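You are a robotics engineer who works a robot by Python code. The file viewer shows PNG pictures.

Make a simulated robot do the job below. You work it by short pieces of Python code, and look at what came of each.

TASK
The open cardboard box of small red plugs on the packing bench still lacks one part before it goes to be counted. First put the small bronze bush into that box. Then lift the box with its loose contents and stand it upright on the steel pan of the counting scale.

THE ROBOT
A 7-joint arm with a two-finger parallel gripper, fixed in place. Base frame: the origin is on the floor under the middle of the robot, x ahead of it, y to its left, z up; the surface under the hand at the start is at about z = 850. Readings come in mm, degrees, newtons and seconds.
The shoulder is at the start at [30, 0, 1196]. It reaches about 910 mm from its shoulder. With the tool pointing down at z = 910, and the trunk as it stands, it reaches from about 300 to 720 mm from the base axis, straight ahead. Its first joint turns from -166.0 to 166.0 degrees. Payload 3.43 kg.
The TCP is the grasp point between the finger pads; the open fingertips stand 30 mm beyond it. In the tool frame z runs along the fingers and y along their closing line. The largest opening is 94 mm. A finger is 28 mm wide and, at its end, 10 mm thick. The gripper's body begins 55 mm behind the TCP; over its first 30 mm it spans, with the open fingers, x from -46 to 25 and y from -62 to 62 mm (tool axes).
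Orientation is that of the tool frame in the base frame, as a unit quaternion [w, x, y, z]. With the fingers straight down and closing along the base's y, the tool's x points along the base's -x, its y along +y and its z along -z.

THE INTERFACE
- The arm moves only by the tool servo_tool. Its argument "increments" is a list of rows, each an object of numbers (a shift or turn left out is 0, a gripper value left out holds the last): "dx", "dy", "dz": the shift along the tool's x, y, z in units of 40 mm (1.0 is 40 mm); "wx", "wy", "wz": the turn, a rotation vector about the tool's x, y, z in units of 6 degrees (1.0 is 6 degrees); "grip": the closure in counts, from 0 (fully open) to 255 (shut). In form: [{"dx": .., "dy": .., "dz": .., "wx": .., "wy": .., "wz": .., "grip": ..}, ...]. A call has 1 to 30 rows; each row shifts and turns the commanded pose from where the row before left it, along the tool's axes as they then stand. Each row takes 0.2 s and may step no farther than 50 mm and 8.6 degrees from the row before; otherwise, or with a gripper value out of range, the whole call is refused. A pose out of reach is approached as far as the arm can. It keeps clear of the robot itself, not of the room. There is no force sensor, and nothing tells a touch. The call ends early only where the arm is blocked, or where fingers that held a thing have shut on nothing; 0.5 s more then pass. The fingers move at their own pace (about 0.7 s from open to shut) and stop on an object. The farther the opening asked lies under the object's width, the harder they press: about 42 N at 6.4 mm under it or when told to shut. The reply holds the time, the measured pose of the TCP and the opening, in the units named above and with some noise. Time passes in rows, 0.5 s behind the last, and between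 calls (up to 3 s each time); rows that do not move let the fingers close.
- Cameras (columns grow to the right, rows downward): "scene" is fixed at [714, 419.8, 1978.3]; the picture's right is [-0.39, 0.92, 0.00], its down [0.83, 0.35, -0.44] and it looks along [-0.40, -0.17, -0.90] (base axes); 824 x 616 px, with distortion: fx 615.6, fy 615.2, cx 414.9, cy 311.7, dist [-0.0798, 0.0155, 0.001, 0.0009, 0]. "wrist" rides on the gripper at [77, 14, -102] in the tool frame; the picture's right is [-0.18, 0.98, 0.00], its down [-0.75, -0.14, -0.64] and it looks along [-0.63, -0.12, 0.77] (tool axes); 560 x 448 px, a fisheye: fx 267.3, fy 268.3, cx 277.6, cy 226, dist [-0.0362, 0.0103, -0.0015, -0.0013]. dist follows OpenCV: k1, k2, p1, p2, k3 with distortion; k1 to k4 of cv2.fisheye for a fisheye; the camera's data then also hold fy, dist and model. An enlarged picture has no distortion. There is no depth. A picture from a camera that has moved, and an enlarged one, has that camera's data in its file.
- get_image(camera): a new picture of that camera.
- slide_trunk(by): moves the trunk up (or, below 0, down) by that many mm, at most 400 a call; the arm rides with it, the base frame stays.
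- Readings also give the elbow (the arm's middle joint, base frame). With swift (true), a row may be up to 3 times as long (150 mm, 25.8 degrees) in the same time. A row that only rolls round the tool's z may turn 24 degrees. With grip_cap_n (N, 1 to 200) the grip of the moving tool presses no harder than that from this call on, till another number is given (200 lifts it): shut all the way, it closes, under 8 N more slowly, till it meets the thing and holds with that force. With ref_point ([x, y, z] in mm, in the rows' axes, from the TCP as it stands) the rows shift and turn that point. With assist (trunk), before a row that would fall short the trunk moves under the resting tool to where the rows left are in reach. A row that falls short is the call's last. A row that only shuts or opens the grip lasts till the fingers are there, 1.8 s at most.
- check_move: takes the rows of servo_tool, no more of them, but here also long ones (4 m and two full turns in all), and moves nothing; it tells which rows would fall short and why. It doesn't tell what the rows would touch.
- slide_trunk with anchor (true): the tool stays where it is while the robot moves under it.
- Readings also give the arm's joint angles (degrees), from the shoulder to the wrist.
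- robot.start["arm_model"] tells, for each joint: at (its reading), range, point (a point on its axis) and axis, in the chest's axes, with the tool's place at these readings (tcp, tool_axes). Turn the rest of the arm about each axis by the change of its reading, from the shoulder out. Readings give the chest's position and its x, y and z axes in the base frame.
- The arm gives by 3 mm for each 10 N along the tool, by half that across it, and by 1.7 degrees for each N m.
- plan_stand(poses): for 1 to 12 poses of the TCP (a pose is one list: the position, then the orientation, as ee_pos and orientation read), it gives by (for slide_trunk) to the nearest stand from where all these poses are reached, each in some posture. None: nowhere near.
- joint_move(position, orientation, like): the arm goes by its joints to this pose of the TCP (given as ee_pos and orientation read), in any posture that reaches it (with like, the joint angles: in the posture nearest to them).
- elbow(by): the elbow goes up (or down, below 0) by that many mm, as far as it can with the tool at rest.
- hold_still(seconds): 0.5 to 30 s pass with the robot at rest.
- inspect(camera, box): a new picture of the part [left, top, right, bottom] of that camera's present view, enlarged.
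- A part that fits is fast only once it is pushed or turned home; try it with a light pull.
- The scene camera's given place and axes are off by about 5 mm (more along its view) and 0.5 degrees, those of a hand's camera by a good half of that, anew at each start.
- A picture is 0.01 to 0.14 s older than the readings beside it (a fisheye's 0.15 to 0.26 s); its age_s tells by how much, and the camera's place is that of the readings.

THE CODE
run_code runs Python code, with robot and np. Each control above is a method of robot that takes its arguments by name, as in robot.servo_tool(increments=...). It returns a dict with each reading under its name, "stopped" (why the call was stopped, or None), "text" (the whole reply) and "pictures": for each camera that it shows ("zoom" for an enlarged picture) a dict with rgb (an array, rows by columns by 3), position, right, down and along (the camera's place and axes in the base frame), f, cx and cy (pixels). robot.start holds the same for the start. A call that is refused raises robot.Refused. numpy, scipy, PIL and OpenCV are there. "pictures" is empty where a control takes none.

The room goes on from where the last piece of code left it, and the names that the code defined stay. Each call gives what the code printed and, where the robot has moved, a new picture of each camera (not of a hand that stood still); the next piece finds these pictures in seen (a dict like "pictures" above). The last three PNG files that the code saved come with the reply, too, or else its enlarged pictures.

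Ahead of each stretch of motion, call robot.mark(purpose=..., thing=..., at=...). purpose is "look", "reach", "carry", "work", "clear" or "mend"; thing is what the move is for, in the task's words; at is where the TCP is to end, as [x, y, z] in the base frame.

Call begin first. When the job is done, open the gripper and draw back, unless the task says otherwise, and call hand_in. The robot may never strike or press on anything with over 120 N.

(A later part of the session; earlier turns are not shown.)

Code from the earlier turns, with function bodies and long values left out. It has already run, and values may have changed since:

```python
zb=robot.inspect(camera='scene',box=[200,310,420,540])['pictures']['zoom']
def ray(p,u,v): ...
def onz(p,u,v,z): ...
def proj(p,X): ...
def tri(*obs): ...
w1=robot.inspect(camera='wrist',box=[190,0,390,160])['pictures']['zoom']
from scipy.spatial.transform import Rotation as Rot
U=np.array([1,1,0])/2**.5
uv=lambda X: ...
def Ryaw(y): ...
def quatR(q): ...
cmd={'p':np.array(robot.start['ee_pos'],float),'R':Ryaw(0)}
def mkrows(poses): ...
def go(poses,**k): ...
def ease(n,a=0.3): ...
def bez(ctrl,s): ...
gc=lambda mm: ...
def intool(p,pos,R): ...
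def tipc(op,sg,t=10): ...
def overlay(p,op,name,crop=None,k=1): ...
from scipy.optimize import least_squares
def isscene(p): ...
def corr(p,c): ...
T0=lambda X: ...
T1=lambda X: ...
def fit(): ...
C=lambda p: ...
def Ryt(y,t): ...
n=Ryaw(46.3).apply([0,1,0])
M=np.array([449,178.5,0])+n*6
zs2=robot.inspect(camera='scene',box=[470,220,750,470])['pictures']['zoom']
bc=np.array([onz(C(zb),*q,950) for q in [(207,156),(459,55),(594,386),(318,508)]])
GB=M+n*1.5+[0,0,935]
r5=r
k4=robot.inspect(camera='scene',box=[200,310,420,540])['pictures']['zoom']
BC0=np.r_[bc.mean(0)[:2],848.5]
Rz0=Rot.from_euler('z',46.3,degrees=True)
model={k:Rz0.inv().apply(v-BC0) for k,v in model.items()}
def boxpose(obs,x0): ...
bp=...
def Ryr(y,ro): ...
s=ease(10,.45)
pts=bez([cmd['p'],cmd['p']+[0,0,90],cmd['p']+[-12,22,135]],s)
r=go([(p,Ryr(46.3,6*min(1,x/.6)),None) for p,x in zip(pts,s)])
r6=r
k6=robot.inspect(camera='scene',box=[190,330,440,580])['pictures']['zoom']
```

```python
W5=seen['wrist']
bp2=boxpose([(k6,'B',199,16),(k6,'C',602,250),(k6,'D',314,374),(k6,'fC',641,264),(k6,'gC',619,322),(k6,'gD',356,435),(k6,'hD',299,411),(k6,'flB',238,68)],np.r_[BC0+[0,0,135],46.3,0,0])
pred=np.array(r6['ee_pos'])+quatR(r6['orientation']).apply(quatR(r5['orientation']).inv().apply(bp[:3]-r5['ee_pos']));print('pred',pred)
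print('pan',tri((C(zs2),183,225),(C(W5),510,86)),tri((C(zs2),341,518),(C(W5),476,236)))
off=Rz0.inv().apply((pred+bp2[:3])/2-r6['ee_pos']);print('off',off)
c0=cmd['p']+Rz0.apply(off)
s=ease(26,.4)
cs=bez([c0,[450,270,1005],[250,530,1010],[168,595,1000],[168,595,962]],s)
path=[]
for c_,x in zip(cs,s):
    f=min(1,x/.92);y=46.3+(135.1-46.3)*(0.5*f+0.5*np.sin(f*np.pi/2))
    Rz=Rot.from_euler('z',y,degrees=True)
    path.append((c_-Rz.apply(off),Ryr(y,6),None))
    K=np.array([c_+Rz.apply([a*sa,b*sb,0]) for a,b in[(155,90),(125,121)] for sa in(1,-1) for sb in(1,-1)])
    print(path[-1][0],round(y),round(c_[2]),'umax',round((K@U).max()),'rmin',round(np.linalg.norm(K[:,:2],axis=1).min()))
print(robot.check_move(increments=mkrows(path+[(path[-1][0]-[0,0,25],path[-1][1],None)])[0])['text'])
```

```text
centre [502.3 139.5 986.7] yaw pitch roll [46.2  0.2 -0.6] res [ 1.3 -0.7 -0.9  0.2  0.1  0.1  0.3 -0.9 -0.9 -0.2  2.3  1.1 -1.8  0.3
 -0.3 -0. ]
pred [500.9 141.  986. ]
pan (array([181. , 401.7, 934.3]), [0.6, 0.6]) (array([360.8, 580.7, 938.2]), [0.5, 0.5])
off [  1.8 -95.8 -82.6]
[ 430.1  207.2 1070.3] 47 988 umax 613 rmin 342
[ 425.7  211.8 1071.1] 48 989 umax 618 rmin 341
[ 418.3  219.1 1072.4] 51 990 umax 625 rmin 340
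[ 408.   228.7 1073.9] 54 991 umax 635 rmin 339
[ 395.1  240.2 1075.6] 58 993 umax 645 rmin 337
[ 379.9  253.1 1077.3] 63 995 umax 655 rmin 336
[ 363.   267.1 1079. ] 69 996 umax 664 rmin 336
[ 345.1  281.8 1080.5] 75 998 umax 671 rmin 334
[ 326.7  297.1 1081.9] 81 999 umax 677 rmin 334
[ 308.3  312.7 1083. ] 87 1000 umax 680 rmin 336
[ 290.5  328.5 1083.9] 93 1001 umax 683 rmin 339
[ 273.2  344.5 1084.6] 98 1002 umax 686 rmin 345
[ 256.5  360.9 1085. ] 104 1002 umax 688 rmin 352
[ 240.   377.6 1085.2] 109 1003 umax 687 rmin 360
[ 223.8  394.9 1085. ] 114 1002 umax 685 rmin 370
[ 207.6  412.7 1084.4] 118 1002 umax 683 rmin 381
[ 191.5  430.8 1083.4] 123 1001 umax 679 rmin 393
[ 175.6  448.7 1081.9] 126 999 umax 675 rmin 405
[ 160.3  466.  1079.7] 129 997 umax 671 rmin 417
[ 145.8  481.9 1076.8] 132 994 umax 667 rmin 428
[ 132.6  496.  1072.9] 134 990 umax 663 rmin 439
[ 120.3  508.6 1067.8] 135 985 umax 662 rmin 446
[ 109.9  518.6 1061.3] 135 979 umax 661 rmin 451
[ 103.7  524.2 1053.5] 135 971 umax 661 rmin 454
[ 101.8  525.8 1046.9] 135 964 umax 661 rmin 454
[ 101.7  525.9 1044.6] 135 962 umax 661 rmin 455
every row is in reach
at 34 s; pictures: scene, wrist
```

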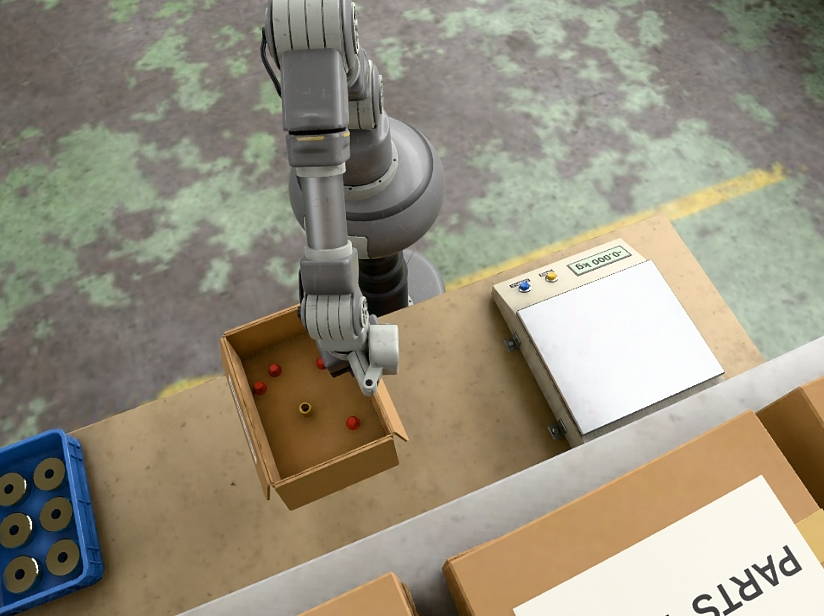

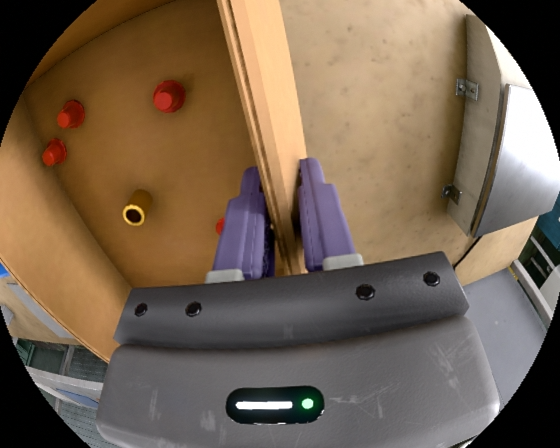

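```python
robot.mark(purpose='carry',thing='cardboard box of red plugs',at=[101.7,525.9,1020])
r=go(path);r7=r
k7=robot.inspect(camera='scene',box=[490,210,790,470])['pictures']['zoom']
```

```text
clock: 39.1
ee_pos: [101.2, 523.7, 1043.5]
orientation: [0.047, 0.923, -0.382, -0.019]
opening: 18.9
joint angles: [-65.0, 43.9, 23.8, 89.9, -15.7, 54.5, -41.8]
elbow: [130.6, 258.7, 1436.8]
joints allow a turn about the tool's z of: [270.0, -160.0]
trunk travel left (down, up): [-206.0, 384.0]
chest position: [0.5, 0.7, 1196.0]
chest axes: [[1.0, 0.0, -0.0001], [0.0, 1.0, -0.0005], [0.0001, 0.0005, 1.0]]
cmd [ 101.7  525.9 1044.6] rot err [ 0.1 -0.2 -0.1]
at 39 s; pictures: scene, wrist, 063_zoom.png
```

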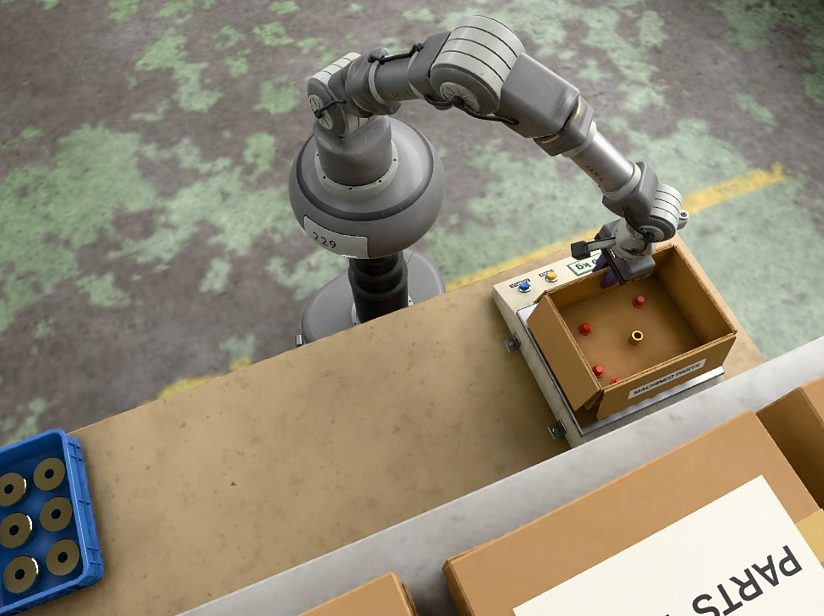

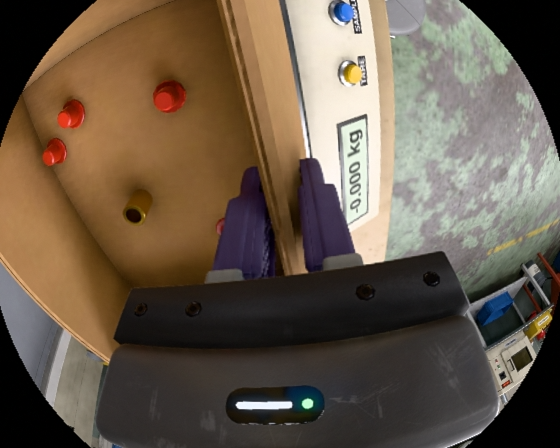

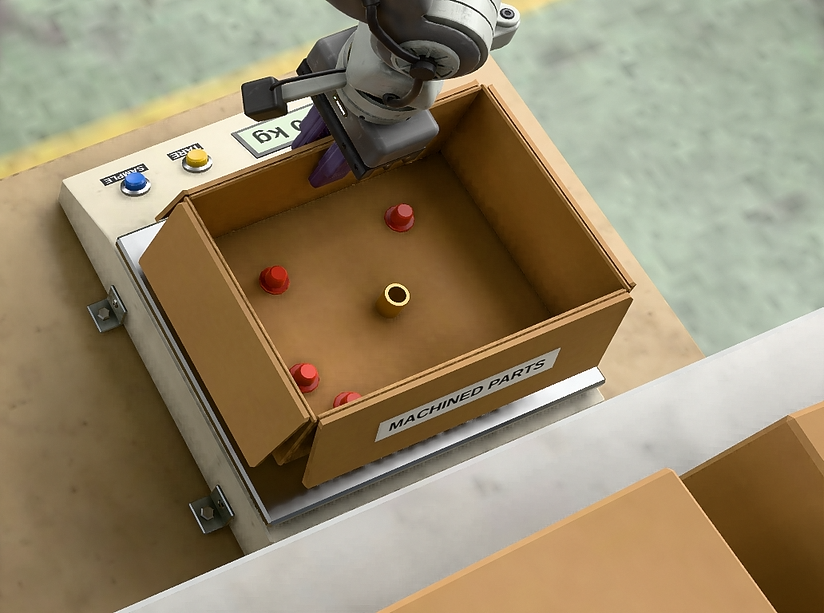

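```python
W6=seen['wrist']
bp3=boxpose([(k7,'A',189,196),(k7,'C',480,89),(k7,'D',629,290),(k7,'B',314,418),(k7,'hD',598,365),(k7,'fA',158,220)],np.r_[168,595,960,135,0,0])
print('blue',tri((C(zs2),198,160),(C(W6),344,12),(C(w1),156,203)))
print('yellow',tri((C(zs2),263,136),(C(W6),353,74),(C(w1),215,68)))
for h in (932,936,940): print(h,'front edge u',uv(onz(C(W6),284,0,h))[0].round(1),uv(onz(C(W6),306,120,h))[0].round(1),uv(onz(C(zs2),183,225,h))[0].round(1),uv(onz(C(zs2),505,99,h))[0].round(1))
```

```text
centre [168.3 596.6 956.3] yaw pitch roll [134.8  -0.5  -1.1] res [-0.7  3.6  2.2 -0.7 -1.6 -0.2  1.2 -2.3  0.5  1.1 -1.7 -1.4]
blue (array([109.2, 394. , 912. ]), [1.6, 3.0, 1.8])
yellow (array([ 67.1, 436.6, 912.4]), [1.5, 2.5, 1.5])
932 front edge u 410.8 410.8 410.5 408.4
936 front edge u 411.4 411.4 412.1 409.9
940 front edge u 412.0 412.0 413.6 411.5
at 39 s; pictures: none, as the robot has not moved
```

```python
robot.mark(purpose='carry',thing='cardboard box of red plugs',at=[101.7,525.9,1021.5])
s=ease(6,.45)
pts=bez([cmd['p'],cmd['p']-[0,0,23]],s)
r=go([(p,Ryr(135.1,6+.6*x),None) for p,x in zip(pts,s)])
d1=robot.inspect(camera='wrist',box=[290,100,420,250])['pictures']['zoom']
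```

```text
clock: 40.6
ee_pos: [101.1, 526.1, 1027.1]
orientation: [0.052, 0.922, -0.382, -0.021]
opening: 18.9
joint angles: [-65.2, 46.0, 23.5, 89.7, -16.2, 53.2, -41.8]
elbow: [135.4, 265.1, 1425.5]
joints allow a turn about the tool's z of: [270.0, -160.0]
trunk travel left (down, up): [-206.0, 384.0]
chest position: [-0.4, -1.1, 1195.8]
chest axes: [[1.0, 0.0, 0.0], [0.0, 1.0, 0.0006], [0.0, -0.0006, 1.0]]
cmd [ 101.7  525.9 1021.6] rot err [ 0.1 -0.2 -0.1]
at 41 s; pictures: scene, wrist, 066_zoom.png
```

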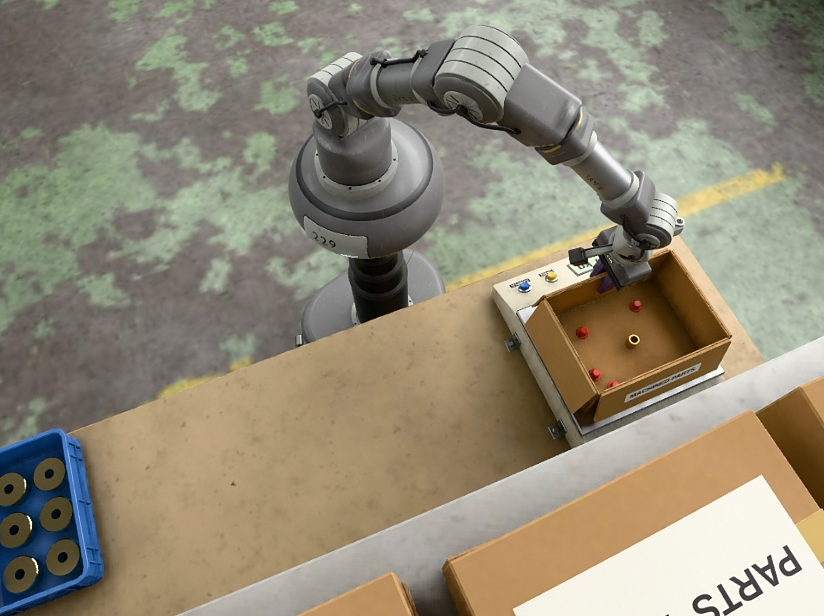

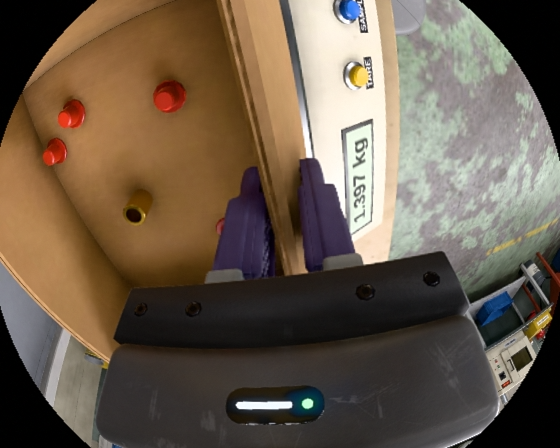

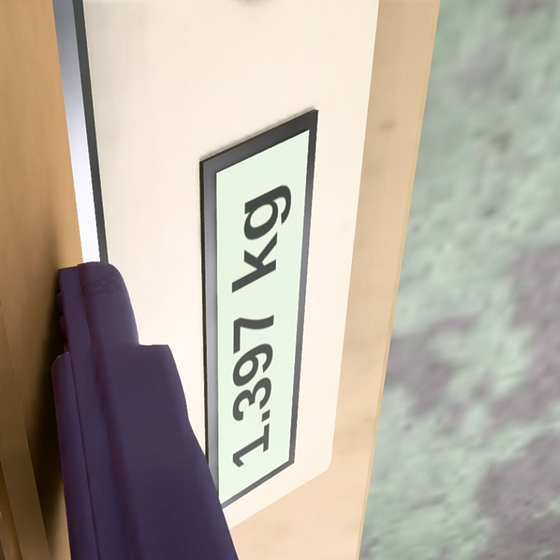

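```python
E=np.array([70,455,1190.])
robot.mark(purpose='clear',thing='cardboard box of red plugs',at=E.tolist())
p0=cmd['p']+[0,0,4];Rr=cmd['R']
s=ease(9,.4)
pts=bez([p0,p0+[4,4,110],E],s)
r=go([(p0,Rr,None),(p0,Rr,0)]+[(p,Ryr(135.1,6.6*(1-x)),None) for p,x in zip(pts,s)])
e1=robot.inspect(camera='scene',box=[490,210,790,470])['pictures']['zoom']
e2=robot.inspect(camera='wrist',box=[70,20,310,230])['pictures']['zoom']
```

```text
clock: 43.8
ee_pos: [69.3, 453.6, 1188.7]
orientation: [-0.001, 0.924, -0.382, 0.0]
opening: 94.1
joint angles: [-61.6, 19.5, 29.1, 102.8, -10.7, 60.2, -40.5]
elbow: [87.8, 146.2, 1525.9]
joints allow a turn about the tool's z of: [230.0, -170.0]
trunk travel left (down, up): [-206.0, 384.0]
chest position: [0.7, -0.3, 1196.3]
chest axes: [[1.0, 0.0, 0.0], [0.0, 1.0, 0.0], [0.0, 0.0, 1.0]]
cmd [  70.  455. 1190.] rot err [ 0.1 -0.  -0. ]
at 44 s; pictures: scene, wrist, 069_zoom.png, 070_zoom.png
```

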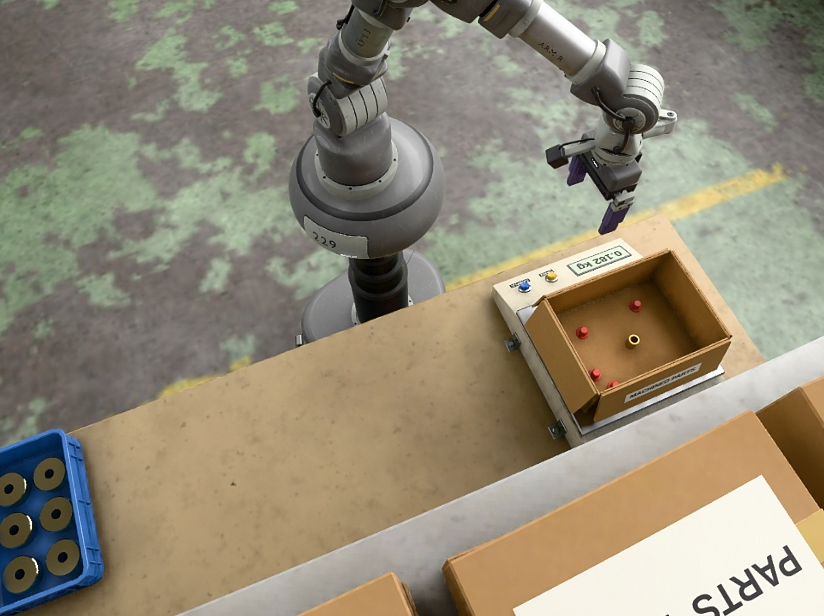

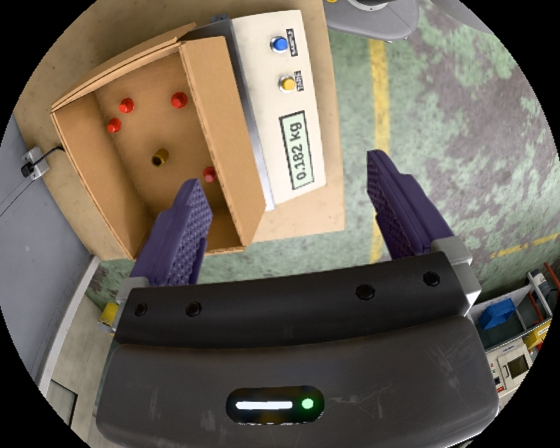

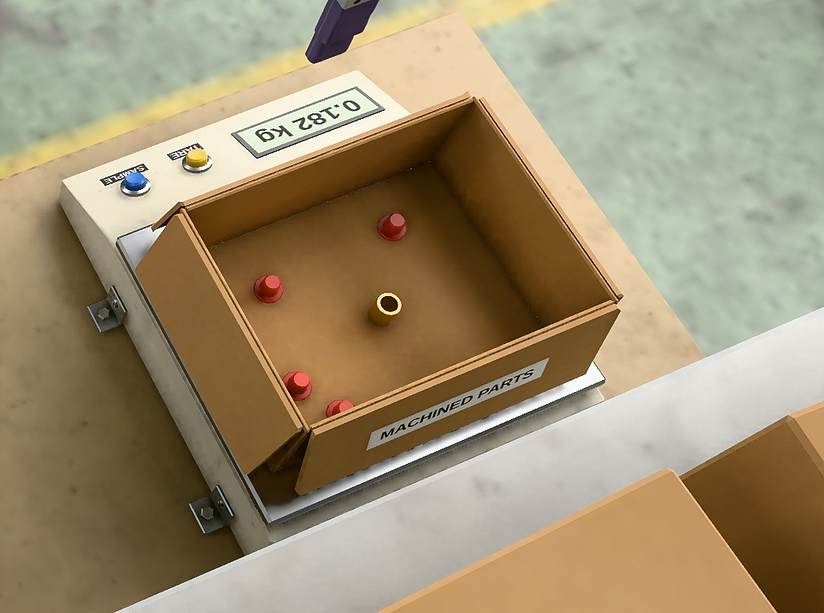

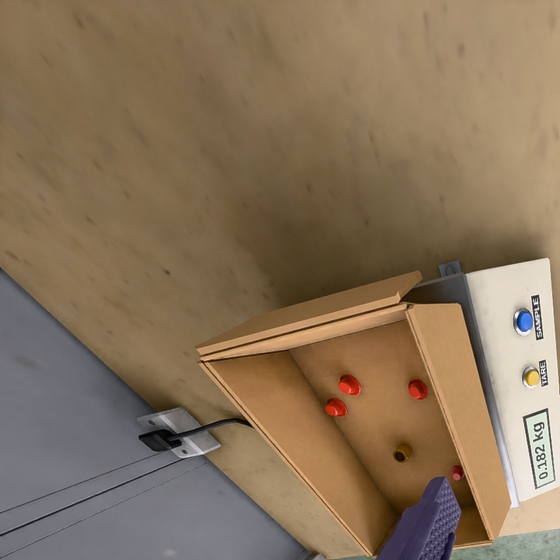

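Request:
hand_in()

```text
Handed in.
```

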